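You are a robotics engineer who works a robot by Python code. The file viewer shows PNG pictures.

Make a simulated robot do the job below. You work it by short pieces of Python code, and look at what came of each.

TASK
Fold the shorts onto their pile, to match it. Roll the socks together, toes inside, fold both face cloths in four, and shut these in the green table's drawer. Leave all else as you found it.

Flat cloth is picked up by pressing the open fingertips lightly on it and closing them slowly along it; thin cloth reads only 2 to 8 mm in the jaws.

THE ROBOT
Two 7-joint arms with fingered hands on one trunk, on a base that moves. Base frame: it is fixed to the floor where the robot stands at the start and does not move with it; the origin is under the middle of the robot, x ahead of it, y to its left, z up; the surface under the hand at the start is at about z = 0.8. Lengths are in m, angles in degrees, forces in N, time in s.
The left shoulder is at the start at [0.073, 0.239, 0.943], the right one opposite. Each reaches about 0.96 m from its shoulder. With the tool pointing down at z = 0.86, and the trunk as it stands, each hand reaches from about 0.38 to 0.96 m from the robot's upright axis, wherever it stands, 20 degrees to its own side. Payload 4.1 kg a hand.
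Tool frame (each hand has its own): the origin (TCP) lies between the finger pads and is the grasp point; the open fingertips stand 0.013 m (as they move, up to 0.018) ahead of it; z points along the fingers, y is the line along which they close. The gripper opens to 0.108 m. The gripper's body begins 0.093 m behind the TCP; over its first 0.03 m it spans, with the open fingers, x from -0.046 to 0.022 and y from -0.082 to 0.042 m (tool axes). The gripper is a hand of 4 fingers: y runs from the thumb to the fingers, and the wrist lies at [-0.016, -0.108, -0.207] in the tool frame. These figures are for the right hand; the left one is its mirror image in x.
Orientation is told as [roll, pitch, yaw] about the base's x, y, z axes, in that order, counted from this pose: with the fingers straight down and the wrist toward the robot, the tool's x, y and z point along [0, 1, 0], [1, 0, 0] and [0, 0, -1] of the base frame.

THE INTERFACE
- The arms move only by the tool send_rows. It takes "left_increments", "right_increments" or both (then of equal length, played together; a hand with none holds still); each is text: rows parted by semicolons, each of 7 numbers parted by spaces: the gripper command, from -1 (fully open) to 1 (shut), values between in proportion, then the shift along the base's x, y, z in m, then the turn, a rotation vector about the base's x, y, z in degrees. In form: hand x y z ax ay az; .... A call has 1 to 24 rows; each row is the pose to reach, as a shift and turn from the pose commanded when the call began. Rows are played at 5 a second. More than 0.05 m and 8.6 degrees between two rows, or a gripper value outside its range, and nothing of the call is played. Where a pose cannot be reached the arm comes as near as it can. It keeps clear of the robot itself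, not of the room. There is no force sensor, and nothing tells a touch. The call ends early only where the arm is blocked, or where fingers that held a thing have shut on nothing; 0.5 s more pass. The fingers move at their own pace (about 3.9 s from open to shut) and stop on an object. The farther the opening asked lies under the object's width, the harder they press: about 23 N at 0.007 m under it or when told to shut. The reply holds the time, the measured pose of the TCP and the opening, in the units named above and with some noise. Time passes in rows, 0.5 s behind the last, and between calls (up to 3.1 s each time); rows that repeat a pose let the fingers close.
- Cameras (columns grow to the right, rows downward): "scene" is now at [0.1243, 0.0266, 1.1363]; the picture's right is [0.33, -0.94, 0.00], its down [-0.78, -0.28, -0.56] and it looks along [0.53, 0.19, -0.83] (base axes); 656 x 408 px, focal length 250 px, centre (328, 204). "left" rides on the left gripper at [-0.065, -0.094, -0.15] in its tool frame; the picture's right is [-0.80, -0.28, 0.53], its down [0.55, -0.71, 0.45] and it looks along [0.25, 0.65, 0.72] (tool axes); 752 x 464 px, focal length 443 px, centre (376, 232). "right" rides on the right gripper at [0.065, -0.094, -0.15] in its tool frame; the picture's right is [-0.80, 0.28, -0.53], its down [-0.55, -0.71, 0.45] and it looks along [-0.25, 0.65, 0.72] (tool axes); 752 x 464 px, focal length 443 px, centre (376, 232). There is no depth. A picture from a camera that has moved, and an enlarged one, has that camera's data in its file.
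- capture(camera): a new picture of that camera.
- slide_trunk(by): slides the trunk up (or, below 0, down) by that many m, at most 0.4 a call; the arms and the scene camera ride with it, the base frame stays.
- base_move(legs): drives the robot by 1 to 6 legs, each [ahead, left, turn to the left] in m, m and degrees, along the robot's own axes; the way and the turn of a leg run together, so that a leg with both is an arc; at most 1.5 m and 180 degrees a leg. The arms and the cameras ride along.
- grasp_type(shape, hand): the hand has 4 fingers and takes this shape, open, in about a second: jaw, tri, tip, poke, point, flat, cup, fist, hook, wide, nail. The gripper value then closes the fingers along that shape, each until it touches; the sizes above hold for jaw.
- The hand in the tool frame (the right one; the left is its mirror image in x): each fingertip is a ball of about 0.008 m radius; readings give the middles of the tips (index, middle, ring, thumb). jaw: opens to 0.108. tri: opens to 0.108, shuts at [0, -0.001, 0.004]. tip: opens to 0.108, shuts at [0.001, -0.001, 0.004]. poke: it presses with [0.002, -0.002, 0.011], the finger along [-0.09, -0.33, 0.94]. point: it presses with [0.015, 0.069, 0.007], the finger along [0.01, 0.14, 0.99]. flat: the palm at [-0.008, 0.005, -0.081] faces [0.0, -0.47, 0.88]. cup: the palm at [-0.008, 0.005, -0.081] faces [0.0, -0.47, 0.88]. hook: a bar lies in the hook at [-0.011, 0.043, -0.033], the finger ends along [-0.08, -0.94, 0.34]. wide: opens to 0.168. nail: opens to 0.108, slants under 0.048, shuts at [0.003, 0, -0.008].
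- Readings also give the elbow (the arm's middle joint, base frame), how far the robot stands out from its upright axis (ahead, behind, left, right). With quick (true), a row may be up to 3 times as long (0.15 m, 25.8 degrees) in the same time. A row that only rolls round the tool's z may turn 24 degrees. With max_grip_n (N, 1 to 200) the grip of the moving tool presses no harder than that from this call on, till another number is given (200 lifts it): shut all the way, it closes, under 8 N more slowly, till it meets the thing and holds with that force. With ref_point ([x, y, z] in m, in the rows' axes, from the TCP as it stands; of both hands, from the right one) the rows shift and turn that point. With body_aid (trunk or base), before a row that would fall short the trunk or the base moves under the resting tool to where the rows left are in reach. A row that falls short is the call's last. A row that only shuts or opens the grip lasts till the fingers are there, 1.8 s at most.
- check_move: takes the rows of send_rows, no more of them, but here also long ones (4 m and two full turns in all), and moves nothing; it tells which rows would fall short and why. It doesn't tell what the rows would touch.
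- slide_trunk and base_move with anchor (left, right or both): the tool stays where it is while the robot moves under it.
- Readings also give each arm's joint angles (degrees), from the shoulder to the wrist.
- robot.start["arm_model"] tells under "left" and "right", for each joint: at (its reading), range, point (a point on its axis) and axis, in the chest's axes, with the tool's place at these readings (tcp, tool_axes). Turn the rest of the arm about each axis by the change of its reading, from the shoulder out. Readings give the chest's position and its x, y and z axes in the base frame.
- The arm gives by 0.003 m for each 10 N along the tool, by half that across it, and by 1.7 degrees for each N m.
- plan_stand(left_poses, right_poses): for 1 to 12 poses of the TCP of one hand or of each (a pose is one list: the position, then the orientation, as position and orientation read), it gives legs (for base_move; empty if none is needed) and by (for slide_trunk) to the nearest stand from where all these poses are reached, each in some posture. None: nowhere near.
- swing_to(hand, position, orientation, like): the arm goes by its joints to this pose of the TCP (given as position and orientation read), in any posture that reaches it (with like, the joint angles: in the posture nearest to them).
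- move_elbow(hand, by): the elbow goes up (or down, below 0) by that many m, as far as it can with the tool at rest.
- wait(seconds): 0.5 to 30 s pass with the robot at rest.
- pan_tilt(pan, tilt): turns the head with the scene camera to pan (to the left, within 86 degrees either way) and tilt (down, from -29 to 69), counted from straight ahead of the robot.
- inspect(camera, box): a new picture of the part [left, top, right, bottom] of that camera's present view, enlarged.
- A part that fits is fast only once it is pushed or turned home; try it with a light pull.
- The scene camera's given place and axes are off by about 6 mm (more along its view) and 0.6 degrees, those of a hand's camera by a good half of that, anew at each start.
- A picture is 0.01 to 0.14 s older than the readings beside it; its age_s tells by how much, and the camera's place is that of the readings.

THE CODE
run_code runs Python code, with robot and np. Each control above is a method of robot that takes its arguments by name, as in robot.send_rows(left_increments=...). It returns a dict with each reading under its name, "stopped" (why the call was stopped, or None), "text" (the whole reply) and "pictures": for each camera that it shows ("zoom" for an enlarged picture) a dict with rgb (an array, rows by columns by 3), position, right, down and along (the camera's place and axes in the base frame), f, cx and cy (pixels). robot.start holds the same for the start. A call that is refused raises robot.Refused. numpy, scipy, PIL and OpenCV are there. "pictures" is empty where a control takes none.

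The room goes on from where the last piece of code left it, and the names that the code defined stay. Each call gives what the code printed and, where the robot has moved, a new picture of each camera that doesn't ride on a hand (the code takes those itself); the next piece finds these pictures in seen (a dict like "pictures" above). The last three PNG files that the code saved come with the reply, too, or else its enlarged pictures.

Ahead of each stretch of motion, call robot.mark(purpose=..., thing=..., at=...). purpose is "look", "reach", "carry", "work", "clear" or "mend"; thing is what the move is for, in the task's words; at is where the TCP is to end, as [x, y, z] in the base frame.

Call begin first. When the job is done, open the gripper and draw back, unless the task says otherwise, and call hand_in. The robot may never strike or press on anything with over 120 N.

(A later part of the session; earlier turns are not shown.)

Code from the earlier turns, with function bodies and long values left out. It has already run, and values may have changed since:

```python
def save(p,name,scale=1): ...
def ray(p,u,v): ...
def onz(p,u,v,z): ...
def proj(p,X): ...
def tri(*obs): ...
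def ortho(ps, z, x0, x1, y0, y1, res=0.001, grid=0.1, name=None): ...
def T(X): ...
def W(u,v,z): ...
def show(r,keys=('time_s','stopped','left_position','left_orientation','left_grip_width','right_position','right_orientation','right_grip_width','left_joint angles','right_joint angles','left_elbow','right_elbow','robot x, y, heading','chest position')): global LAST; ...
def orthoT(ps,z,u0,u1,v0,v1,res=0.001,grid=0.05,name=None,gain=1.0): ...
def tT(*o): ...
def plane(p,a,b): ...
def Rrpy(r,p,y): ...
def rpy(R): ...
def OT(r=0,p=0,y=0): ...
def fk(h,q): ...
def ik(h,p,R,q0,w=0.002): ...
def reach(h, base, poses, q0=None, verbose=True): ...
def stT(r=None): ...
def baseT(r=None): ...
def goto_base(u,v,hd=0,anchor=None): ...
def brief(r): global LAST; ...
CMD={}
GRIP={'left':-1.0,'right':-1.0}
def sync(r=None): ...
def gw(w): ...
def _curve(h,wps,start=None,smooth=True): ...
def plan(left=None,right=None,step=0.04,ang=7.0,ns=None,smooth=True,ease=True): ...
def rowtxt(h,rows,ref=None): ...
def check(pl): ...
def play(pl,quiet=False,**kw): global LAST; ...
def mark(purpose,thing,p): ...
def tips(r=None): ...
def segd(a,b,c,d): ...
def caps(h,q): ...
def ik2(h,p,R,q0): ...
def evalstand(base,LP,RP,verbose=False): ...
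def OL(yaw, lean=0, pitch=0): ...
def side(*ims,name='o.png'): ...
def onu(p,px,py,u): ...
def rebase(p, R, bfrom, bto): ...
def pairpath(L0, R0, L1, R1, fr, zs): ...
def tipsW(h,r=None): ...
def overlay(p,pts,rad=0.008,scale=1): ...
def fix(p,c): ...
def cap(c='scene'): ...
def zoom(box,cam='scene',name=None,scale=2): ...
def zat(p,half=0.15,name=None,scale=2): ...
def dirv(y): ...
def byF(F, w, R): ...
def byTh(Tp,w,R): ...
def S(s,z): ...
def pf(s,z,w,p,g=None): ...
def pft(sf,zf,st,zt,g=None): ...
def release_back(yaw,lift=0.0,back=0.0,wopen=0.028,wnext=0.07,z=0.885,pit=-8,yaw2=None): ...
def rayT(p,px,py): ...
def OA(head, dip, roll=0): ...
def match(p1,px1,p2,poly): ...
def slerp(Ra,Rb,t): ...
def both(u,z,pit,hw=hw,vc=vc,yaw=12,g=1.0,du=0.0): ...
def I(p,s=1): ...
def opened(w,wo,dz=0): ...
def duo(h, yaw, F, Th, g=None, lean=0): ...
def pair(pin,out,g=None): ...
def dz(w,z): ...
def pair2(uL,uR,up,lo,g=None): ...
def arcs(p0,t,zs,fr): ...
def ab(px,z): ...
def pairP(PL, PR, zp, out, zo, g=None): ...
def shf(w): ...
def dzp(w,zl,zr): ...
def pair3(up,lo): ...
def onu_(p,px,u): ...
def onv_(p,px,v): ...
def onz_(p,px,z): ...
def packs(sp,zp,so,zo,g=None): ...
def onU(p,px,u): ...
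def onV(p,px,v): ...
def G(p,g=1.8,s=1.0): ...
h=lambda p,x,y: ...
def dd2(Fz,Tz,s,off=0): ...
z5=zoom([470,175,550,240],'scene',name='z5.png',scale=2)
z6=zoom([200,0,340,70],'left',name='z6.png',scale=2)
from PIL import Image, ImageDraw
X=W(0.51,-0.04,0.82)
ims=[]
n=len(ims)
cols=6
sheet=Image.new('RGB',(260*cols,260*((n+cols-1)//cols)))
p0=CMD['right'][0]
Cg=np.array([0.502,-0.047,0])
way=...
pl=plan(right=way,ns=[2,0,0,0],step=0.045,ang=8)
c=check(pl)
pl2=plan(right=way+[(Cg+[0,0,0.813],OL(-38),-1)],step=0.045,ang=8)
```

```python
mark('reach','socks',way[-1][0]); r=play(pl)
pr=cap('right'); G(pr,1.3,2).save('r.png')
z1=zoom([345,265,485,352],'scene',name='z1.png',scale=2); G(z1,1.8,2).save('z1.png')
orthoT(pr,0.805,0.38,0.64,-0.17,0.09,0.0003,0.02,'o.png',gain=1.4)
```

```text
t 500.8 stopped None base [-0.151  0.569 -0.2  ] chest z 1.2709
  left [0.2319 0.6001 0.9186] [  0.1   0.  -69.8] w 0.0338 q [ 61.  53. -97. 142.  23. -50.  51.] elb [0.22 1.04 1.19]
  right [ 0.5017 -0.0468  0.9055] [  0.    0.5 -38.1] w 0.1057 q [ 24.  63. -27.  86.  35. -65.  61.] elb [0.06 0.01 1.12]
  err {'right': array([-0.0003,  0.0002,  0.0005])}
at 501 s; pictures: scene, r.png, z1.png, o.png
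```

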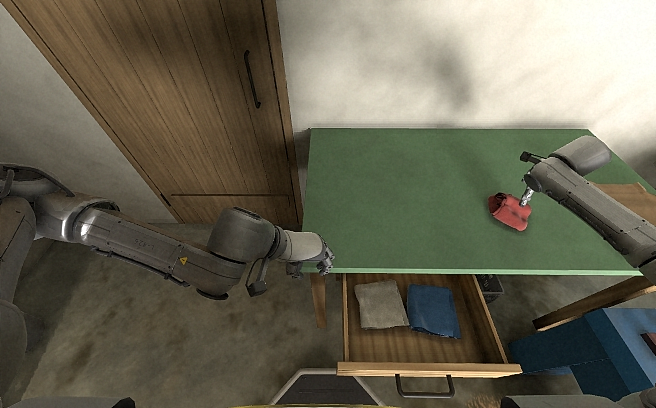

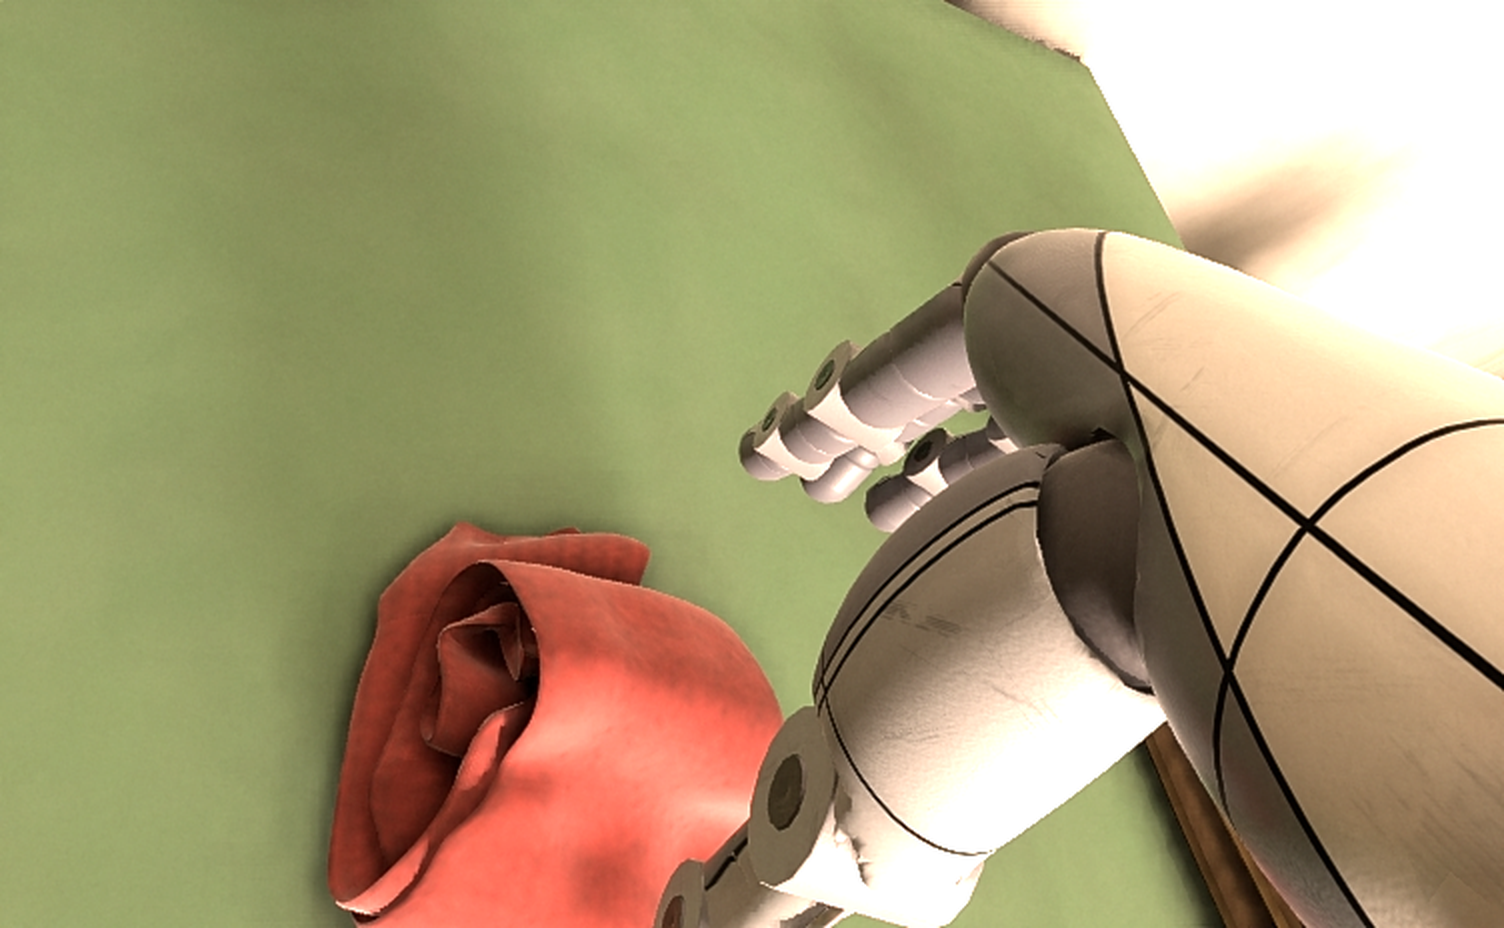

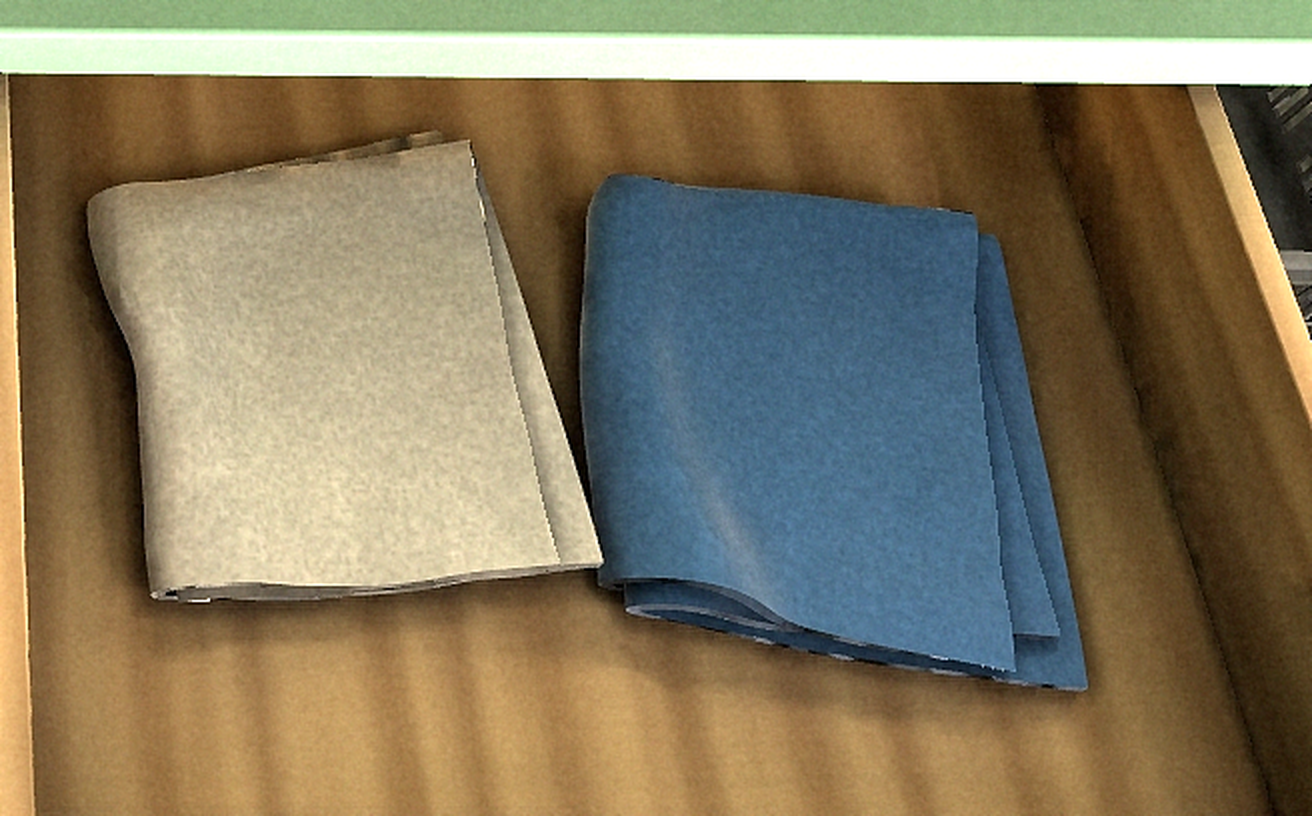

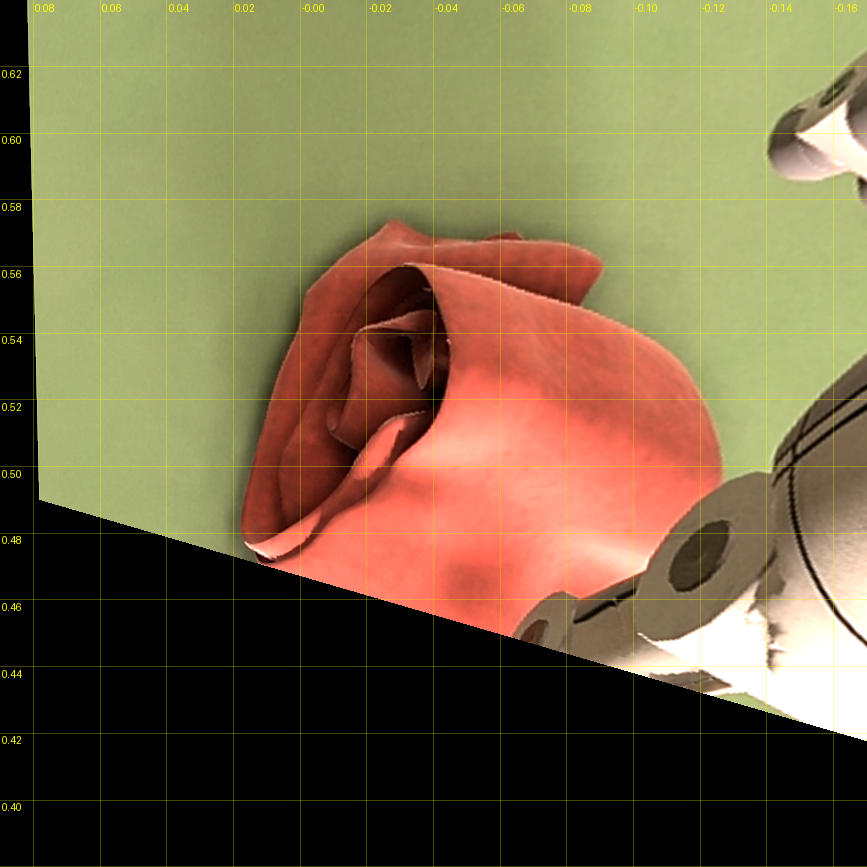

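```python
pts={'cuffL':((428,247),(460,523)),'cuffb':((375,300),(379,600)),'cuffR':((682,250),(649,548)),'tip':((480,362),(424,737)),'tip2':((480,285),(441,628)),'rear':((420,488),(337,903)),'loop':((545,220),(482,562)),'strip':((578,316),(525,705))}
e=dirv(-40)[:2]; n=np.array([-e[1],e[0]]); O=np.array([0.44,0.0])
for k,(a,b) in pts.items():
    X,er=tT(h(z5,*a),h(pr,*b)); print(k,np.round(X,4),'s %.3f l %.3f'%((X[:2]-O)@e,(X[:2]-O)@n),np.round(er[1],1))
# silhouette rays in (s,z), with their lateral place at z=0.83
import matplotlib; matplotlib.use('Agg')
def rs(p,xy):
    a=onz_(p,xy,0.80); b=onz_(p,xy,0.86); f=lambda X:np.round([(X[:2]-O)@e,(X[:2]-O)@n],3); return f(a),f(b)
for nm,p,L in (('scene front',z5,[(600,235),(700,268),(800,318),(880,370)]),('scene rear',z5,[(470,532),(560,585),(650,635),(730,672),(770,697)]),('right front',pr,[(520,565),(600,578),(680,600),(740,640),(775,700)])):
    for xy in L: print(nm,xy,rs(p,xy))
```

```text
cuffL [ 0.5753 -0.0247  0.8071] s 0.120 l 0.068 [-3.9 -3.4]
cuffb [0.5519 0.0021 0.8111] s 0.084 l 0.074 [-4.2 -3.6]
cuffR [ 0.5526 -0.0715  0.8329] s 0.132 l 0.018 [-3.8 -1.6]
tip [0.5095 0.0027 0.8354] s 0.051 l 0.047 [-6.7 -3.9]
tip2 [ 0.5339 -0.0048  0.8388] s 0.075 l 0.057 [-4.3 -3. ]
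rear [0.4797 0.0223 0.8193] s 0.016 l 0.043 [-8.6 -4.4]
loop [ 0.5417 -0.0126  0.858 ] s 0.086 l 0.056 [0.3 0.2]
strip [ 0.5099 -0.0146  0.8537] s 0.063 l 0.034 [-8.9 -4.2]
Traceback (most recent call last):
  File "code214", line 6, in <module>
    import matplotlib; matplotlib.use('Agg')
    ^^^^^^^^^^^^^^^^^
ModuleNotFoundError: No module named 'matplotlib'
at 501 s; pictures: none, as the robot has not moved
```

```python
def rs(p,xy):
    a=onz_(p,xy,0.80); b=onz_(p,xy,0.86); f=lambda X:np.round([(X[:2]-O)@e,(X[:2]-O)@n],3); return f(a),f(b)
for nm,p,L in (('scene front',z5,[(600,235),(700,268),(800,318),(880,370)]),('scene rear',z5,[(470,532),(560,585),(650,635),(730,672),(770,697)]),('right front',pr,[(520,565),(600,578),(680,600),(740,640),(775,700)])):
    for xy in L: print(nm,xy,rs(p,xy))
zr=zoom([190,230,400,360],'right',name='zr.png',scale=2); G(zr,1.4,2).save('zr.png')
```

```text
scene front (600, 235) (array([0.166, 0.034]), array([0.087, 0.043]))
scene front (700, 268) (array([0.171, 0.008]), array([0.092, 0.02 ]))
scene front (800, 318) (array([ 0.168, -0.019]), array([ 0.09 , -0.004]))
scene front (880, 370) (array([ 0.162, -0.041]), array([ 0.084, -0.025]))
scene rear (470, 532) (array([0.03 , 0.029]), array([-0.036,  0.039]))
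scene rear (560, 585) (array([0.027, 0.006]), array([-0.039,  0.018]))
scene rear (650, 635) (array([ 0.026, -0.017]), array([-0.041, -0.003]))
scene rear (730, 672) (array([ 0.026, -0.036]), array([-0.04, -0.02]))
scene rear (770, 697) (array([ 0.025, -0.046]), array([-0.041, -0.029]))
right front (520, 565) (array([0.122, 0.042]), array([0.09 , 0.048]))
right front (600, 578) (array([0.134, 0.018]), array([0.099, 0.029]))
right front (680, 600) (array([ 0.144, -0.011]), array([0.107, 0.007]))
right front (740, 640) (array([ 0.144, -0.037]), array([ 0.107, -0.013]))
right front (775, 700) (array([ 0.132, -0.058]), array([ 0.097, -0.029]))
at 501 s; pictures: zr.png
```

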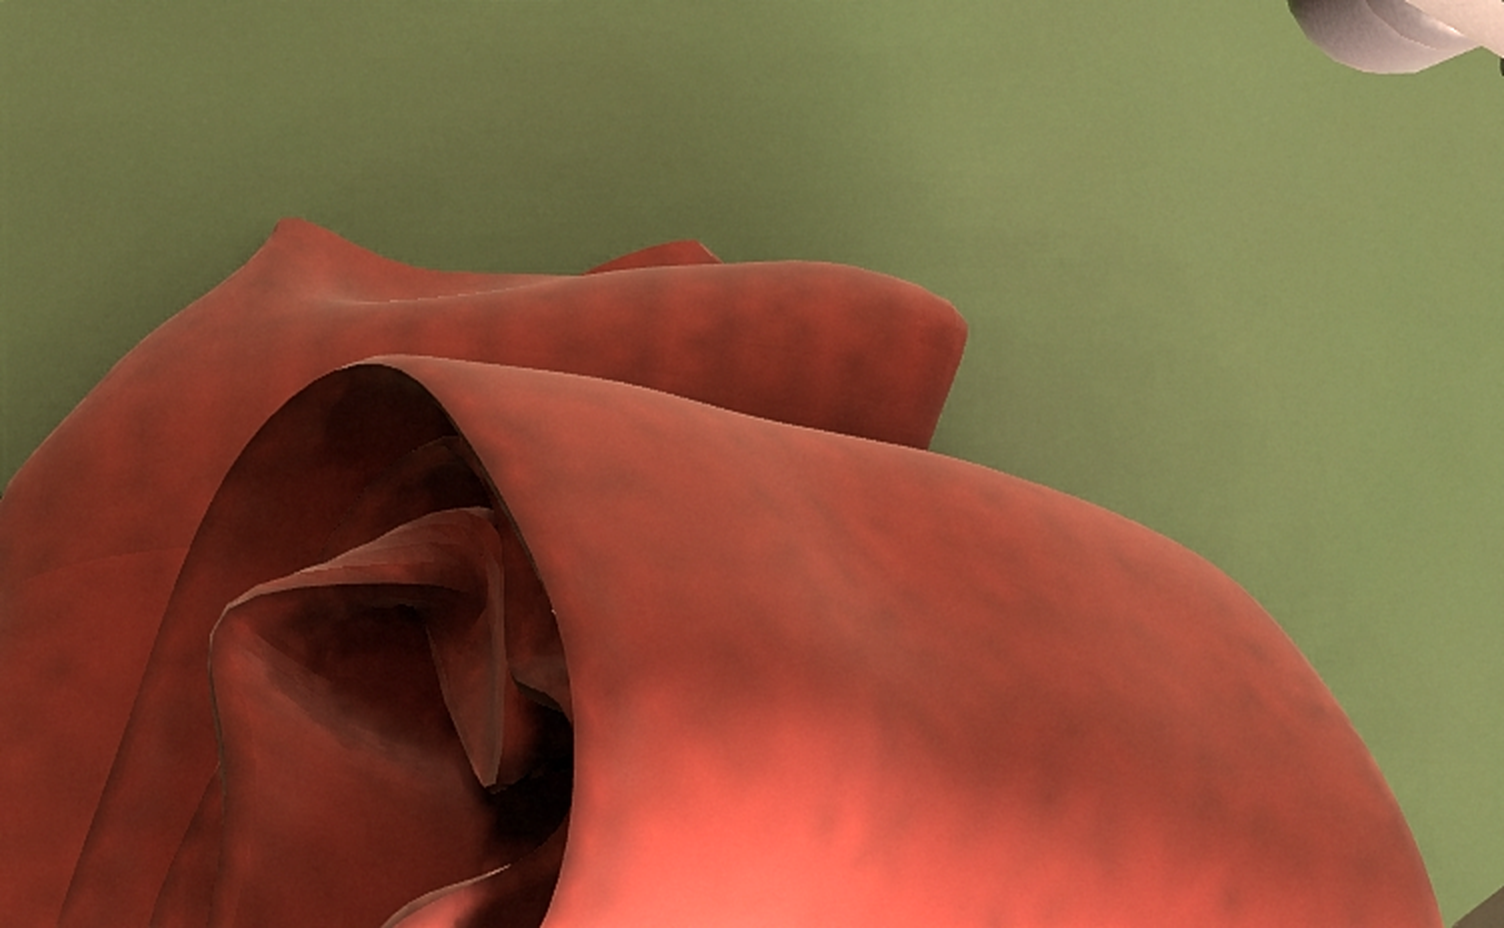

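```python
def SL(s,l,z): return np.r_[O+s*e+l*n,z]
Fp=SL(0.152,0.020,0); Tp=SL(0.004,-0.003,0)
dv=Fp-Tp; YG=np.degrees(np.arctan2(dv[1],dv[0])); print(YG,np.linalg.norm(dv),(Fp+Tp)/2)
mark('reach','socks',(Fp+Tp)/2+[0,0,0.815])
r=robot.grasp_type(shape='wide',hand='right'); LAST=r; GRIP['right']=-1; brief(r); tips()
```

```text
-31.166585348781002 0.14977650015940414 [ 0.5052 -0.0436  0.    ]
t 501.7 stopped None base [-0.151  0.569 -0.2  ] chest z 1.2709
  left [0.231  0.6001 0.919 ] [  0.1   0.  -69.8] w 0.0338 q [ 61.  53. -97. 142.  23. -50.  50.] elb [0.22 1.04 1.19]
  right [ 0.5011 -0.0472  0.9054] [ -0.3   0.1 -37.9] w 0.1668 q [ 23.  63. -27.  86.  35. -65.  61.] elb [0.06 0.01 1.12]
left tool [[-0.0087, 0.0251, 0.0038], [0.0091, 0.0248, 0.0048], [0.0276, 0.0264, 0.0001], [0.0016, -0.0261, 0.0031]] 
   z [0.9072 0.9062 0.9109 0.9079]
right tool [[0.0083, 0.0909, -0.0191], [-0.0104, 0.0896, -0.0175], [-0.0275, 0.0878, -0.0177], [-0.0106, -0.0898, -0.0161]] 
   z [0.9163 0.9148 0.9151 0.9137]
at 502 s; pictures: scene
```

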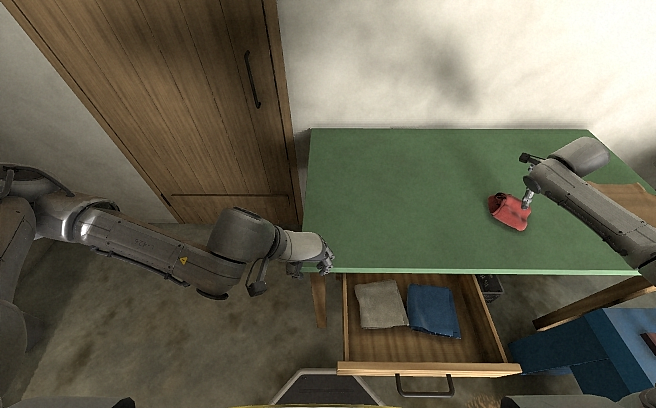

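```python
gww=lambda w: float(np.clip(1-w/0.084,-1,1))
Cg=(Fp+Tp)/2
way=[(Cg+[0,0,0.855],OL(YG),gww(0.140)),(Cg+[0,0,0.817],OL(YG),gww(0.136))]
pl=plan(right=way,ns=[3,3]); r=play(pl); tips()
pr=cap('right'); G(pr,1.3,2).save('r.png')
z5=zoom([470,165,560,240],'scene',name='z5.png',scale=2); G(z5,1.3,2).save('z5.png')
```

```text
t 503.5 stopped None base [-0.151  0.569 -0.2  ] chest z 1.2701
  left [0.2311 0.6002 0.919 ] [  0.1   0.  -69.8] w 0.0338 q [ 61.  53. -97. 142.  23. -50.  51.] elb [0.22 1.04 1.19]
  right [ 0.5048 -0.0433  0.817 ] [ -0.1   0.2 -31.1] w 0.1358 q [ 22.  57. -32.  76.  33. -52.  55.] elb [0.07 0.03 1.08]
  err {'right': array([-0.0004,  0.0003,  0.    ])}
left tool [[-0.0087, 0.0251, 0.0038], [0.0091, 0.0248, 0.0048], [0.0276, 0.0264, 0.0001], [0.0016, -0.0261, 0.0031]] 
   z [0.9072 0.9062 0.9109 0.9079]
right tool [[0.0076, 0.0745, -0.0035], [-0.0095, 0.0758, -0.0037], [-0.028, 0.0754, -0.0095], [-0.0087, -0.0748, -0.0039]] 
   z [0.8122 0.8125 0.8183 0.8132]
at 504 s; pictures: scene, r.png, z5.png
```

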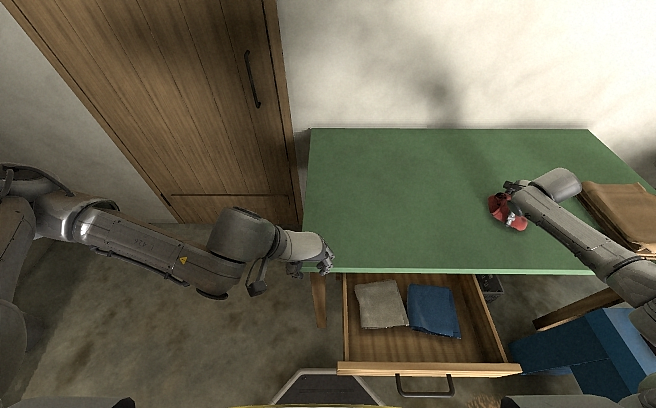

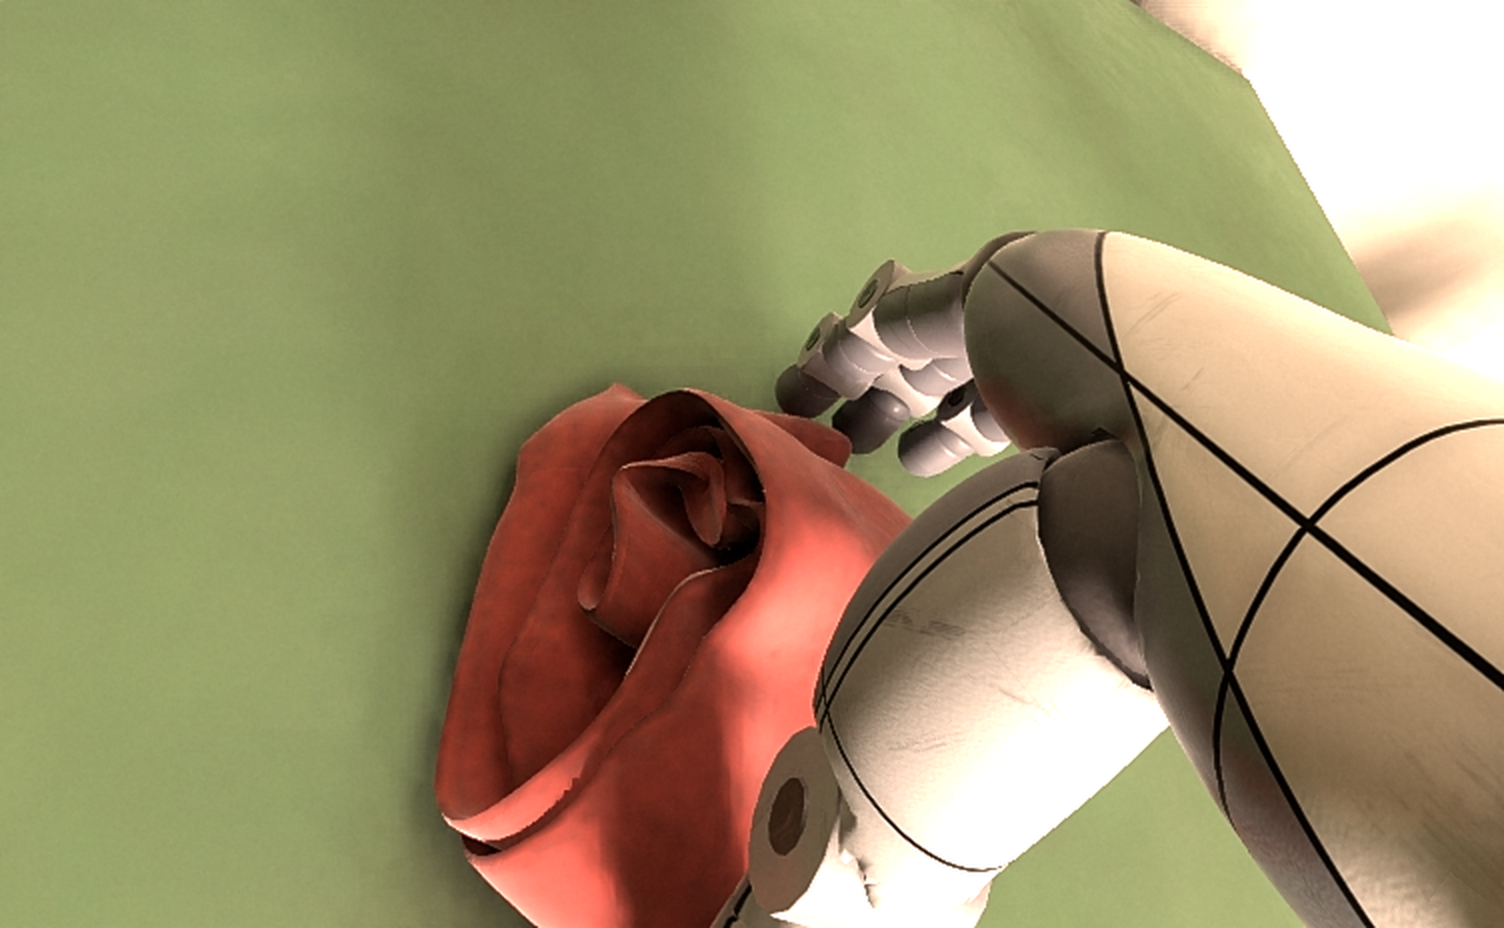

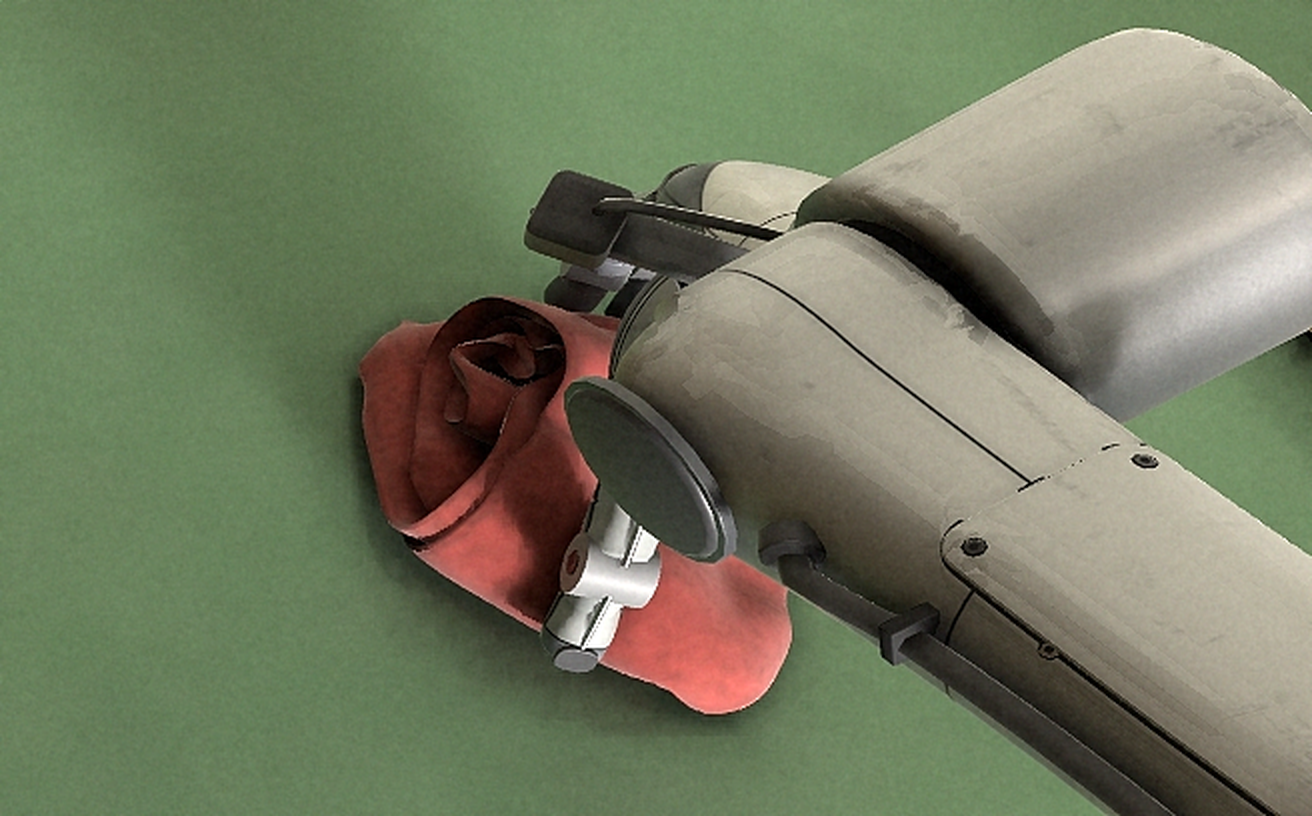

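```python
sh=np.r_[n*0.004,0]
way=[(Cg+sh*0.5+[0,0,0.8125],OL(YG),gww(0.128)),(Cg+sh+[0,0,0.8155],OL(YG),gww(0.108)),(Cg+sh+[0,0,0.817],OL(YG),gww(0.062))]
pl=plan(right=way,ns=[1,3,7],smooth=False); r=play(pl,max_grip_n=10); tips()
pr=cap('right'); G(pr,1.3,2).save('r.png')
z5=zoom([470,165,560,240],'scene',name='z5.png',scale=2); G(z5,1.3,2).save('z5.png')
z6=zoom([200,0,340,70],'left',name='z6.png',scale=2); G(z6,1.6,2).save('z6.png')
```

```text
t 507.1 stopped None base [-0.151  0.569 -0.2  ] chest z 1.2701
  left [0.2311 0.6002 0.9189] [  0.1   0.  -69.8] w 0.0338 q [ 61.  53. -97. 142.  23. -50.  51.] elb [0.22 1.04 1.19]
  right [ 0.5073 -0.0405  0.8169] [  0.    0.2 -31.2] w 0.0462 q [ 23.  57. -32.  76.  32. -52.  55.] elb [0.07 0.03 1.08]
  err {'right': array([-0.0005,  0.0001, -0.0001])}
left tool [[-0.0087, 0.0251, 0.0038], [0.0091, 0.0248, 0.0048], [0.0276, 0.0264, 0.0001], [0.0016, -0.0261, 0.0031]] 
   z [0.9071 0.9061 0.9108 0.9078]
right tool [[0.0078, 0.0277, 0.0045], [-0.0102, 0.0304, 0.0042], [-0.0265, 0.0275, -0.0002], [-0.0023, -0.0277, 0.0019]] 
   z [0.8043 0.8046 0.809  0.8071]
at 507 s; pictures: scene, r.png, z5.png, z6.png
```

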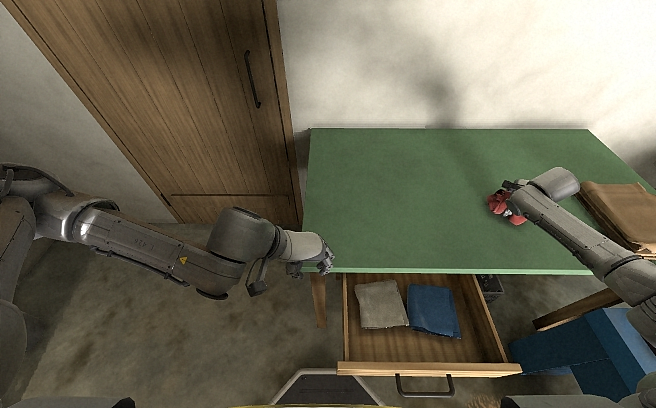

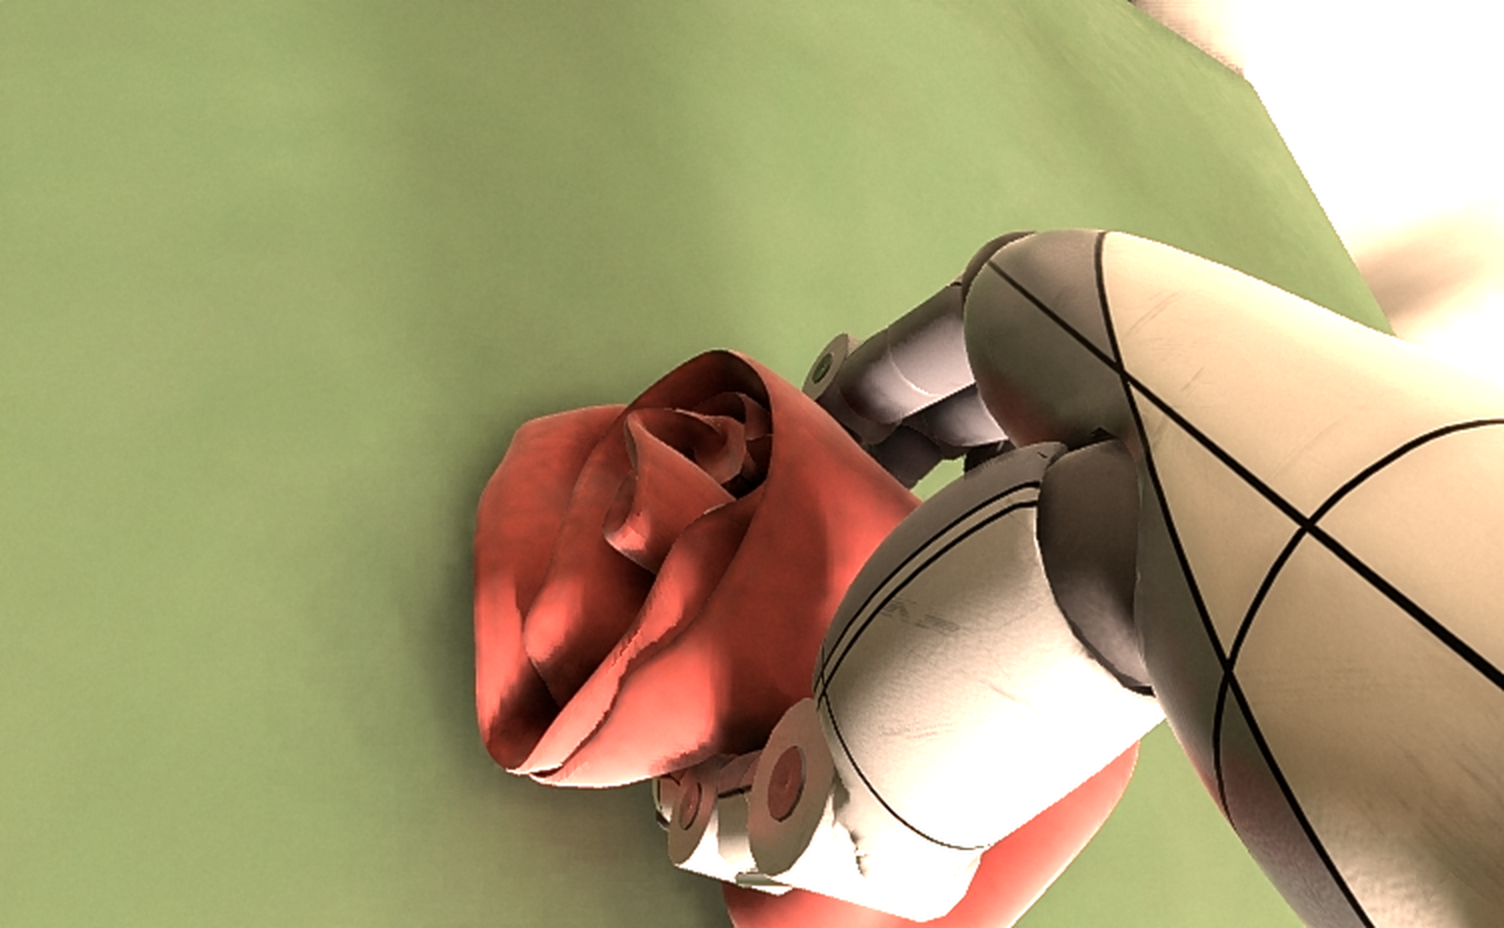

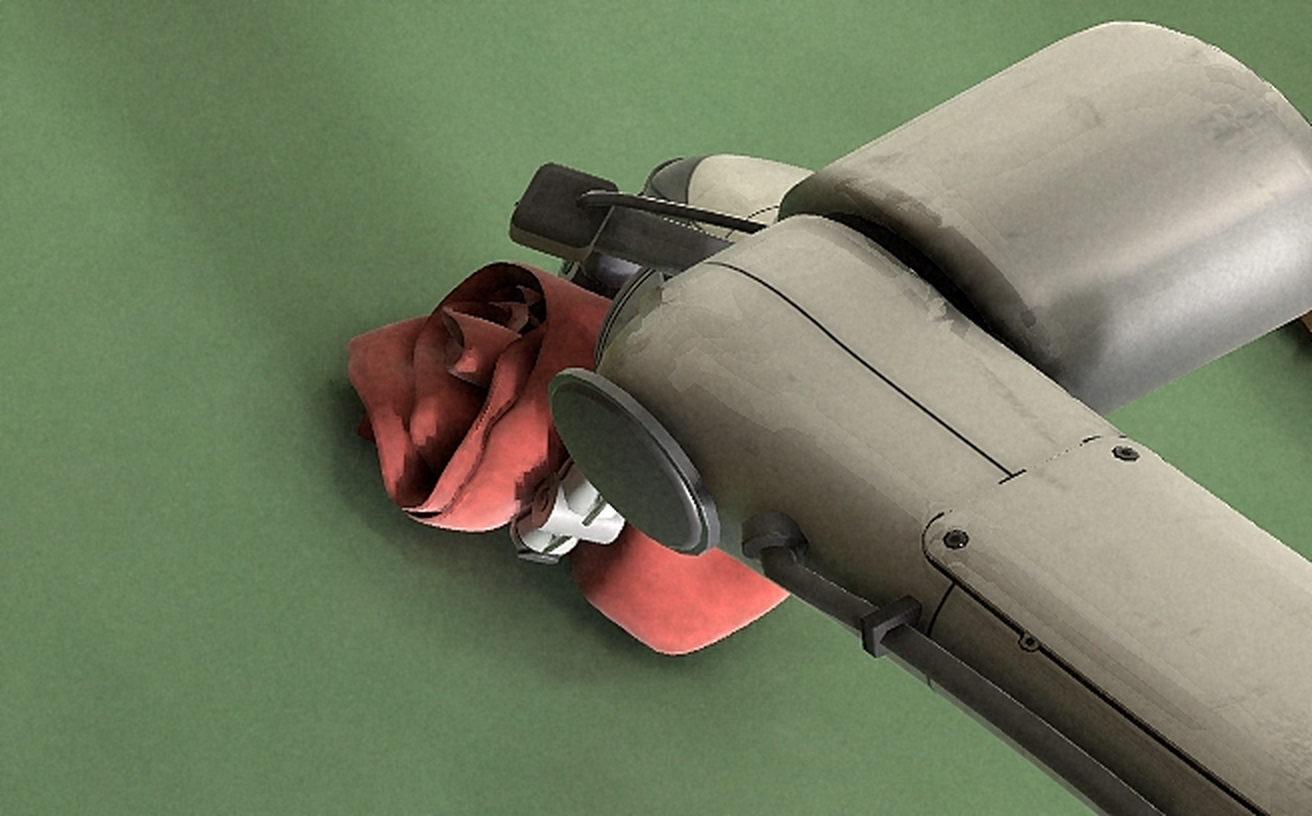

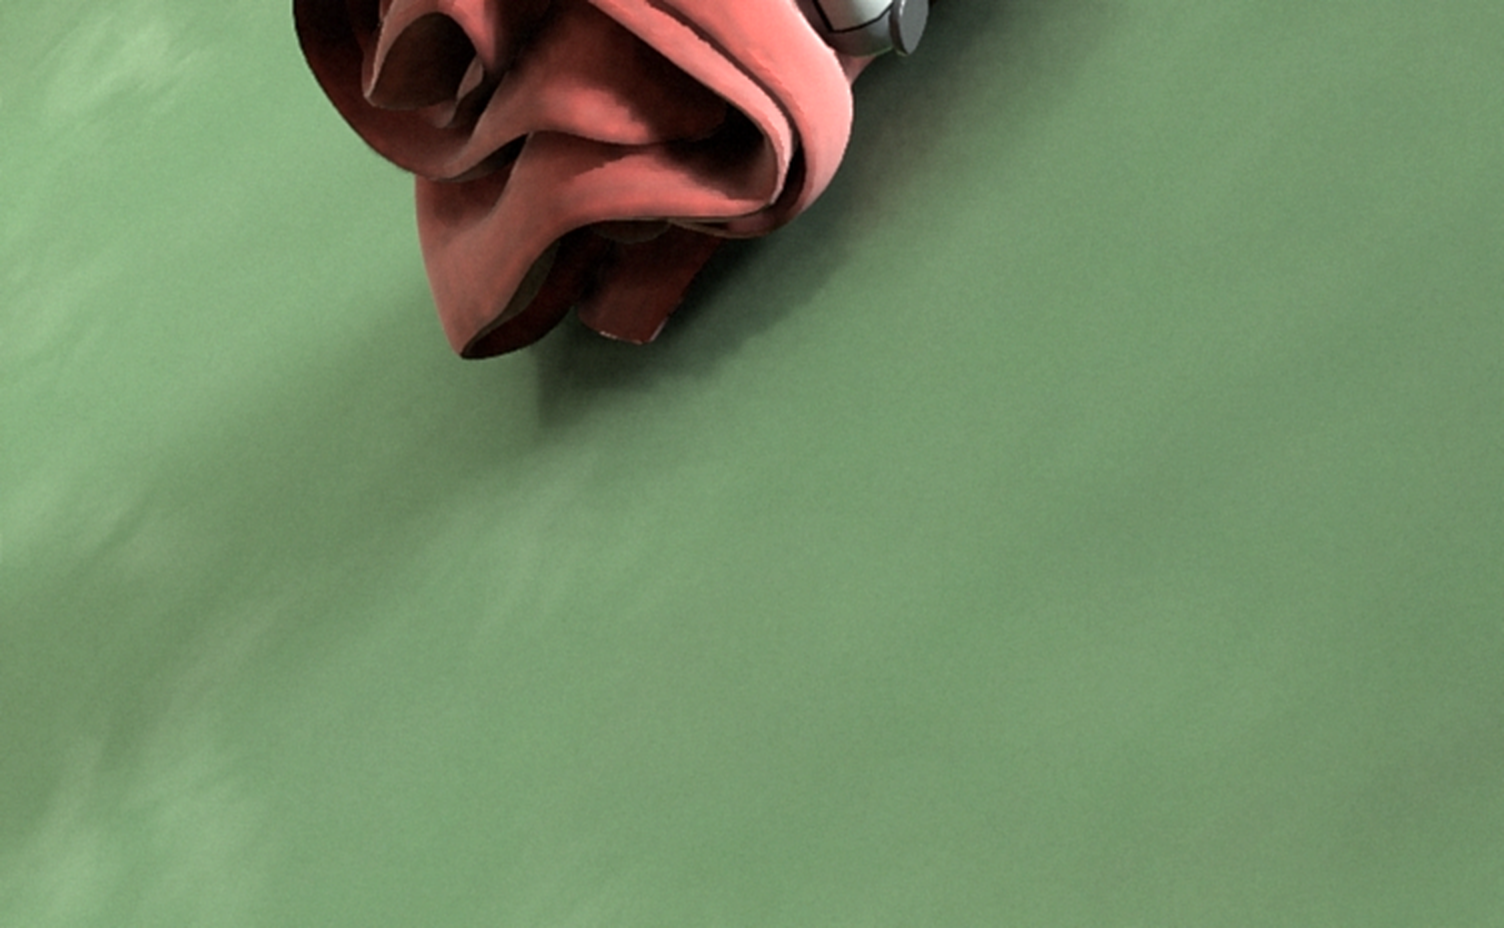

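```python
p0=CMD['right'][0]; gS=GRIP['right']+0.05
way=[(p0+[0,0,0.012],OL(YG),gS),(p0+[-0.005,0.005,0.075],OL(YG+6),gS)]
pl=plan(right=way,ns=[2,3]); mark('carry','socks',(0.118,0.40,0.70)); r=play(pl); tips()
pr=cap('right'); G(pr,1.3,2).save('r.png')
z5=zoom([480,150,570,225],'scene',name='z5.png',scale=2); G(z5,1.3,2).save('z5.png')
z6=zoom([170,0,370,110],'left',name='z6.png',scale=2); G(z6,1.6,2).save('z6.png')
```

```text
t 509.0 stopped None base [-0.151  0.569 -0.2  ] chest z 1.2701
  left [0.2309 0.6003 0.9189] [  0.1   0.  -69.8] w 0.0338 q [ 61.  53. -97. 142.  23. -50.  51.] elb [0.22 1.04 1.19]
  right [ 0.5025 -0.0353  0.8929] [ -0.1   0.  -25. ] w 0.057 q [ 22.  65. -29.  86.  40. -56.  50.] elb [ 0.05 -0.    1.12]
  err {'right': array([-0.0002,  0.0002,  0.0009])}
left tool [[-0.0087, 0.0251, 0.0038], [0.0091, 0.0248, 0.0048], [0.0276, 0.0264, 0.0001], [0.0016, -0.0261, 0.0031]] 
   z [0.9071 0.9061 0.9108 0.9078]
right tool [[0.0092, 0.0361, 0.0043], [-0.01, 0.0358, 0.0032], [-0.0267, 0.037, 0.0009], [-0.0046, -0.0368, 0.0033]] 
   z [0.8806 0.8817 0.884  0.8816]
at 509 s; pictures: scene, r.png, z5.png, z6.png
```

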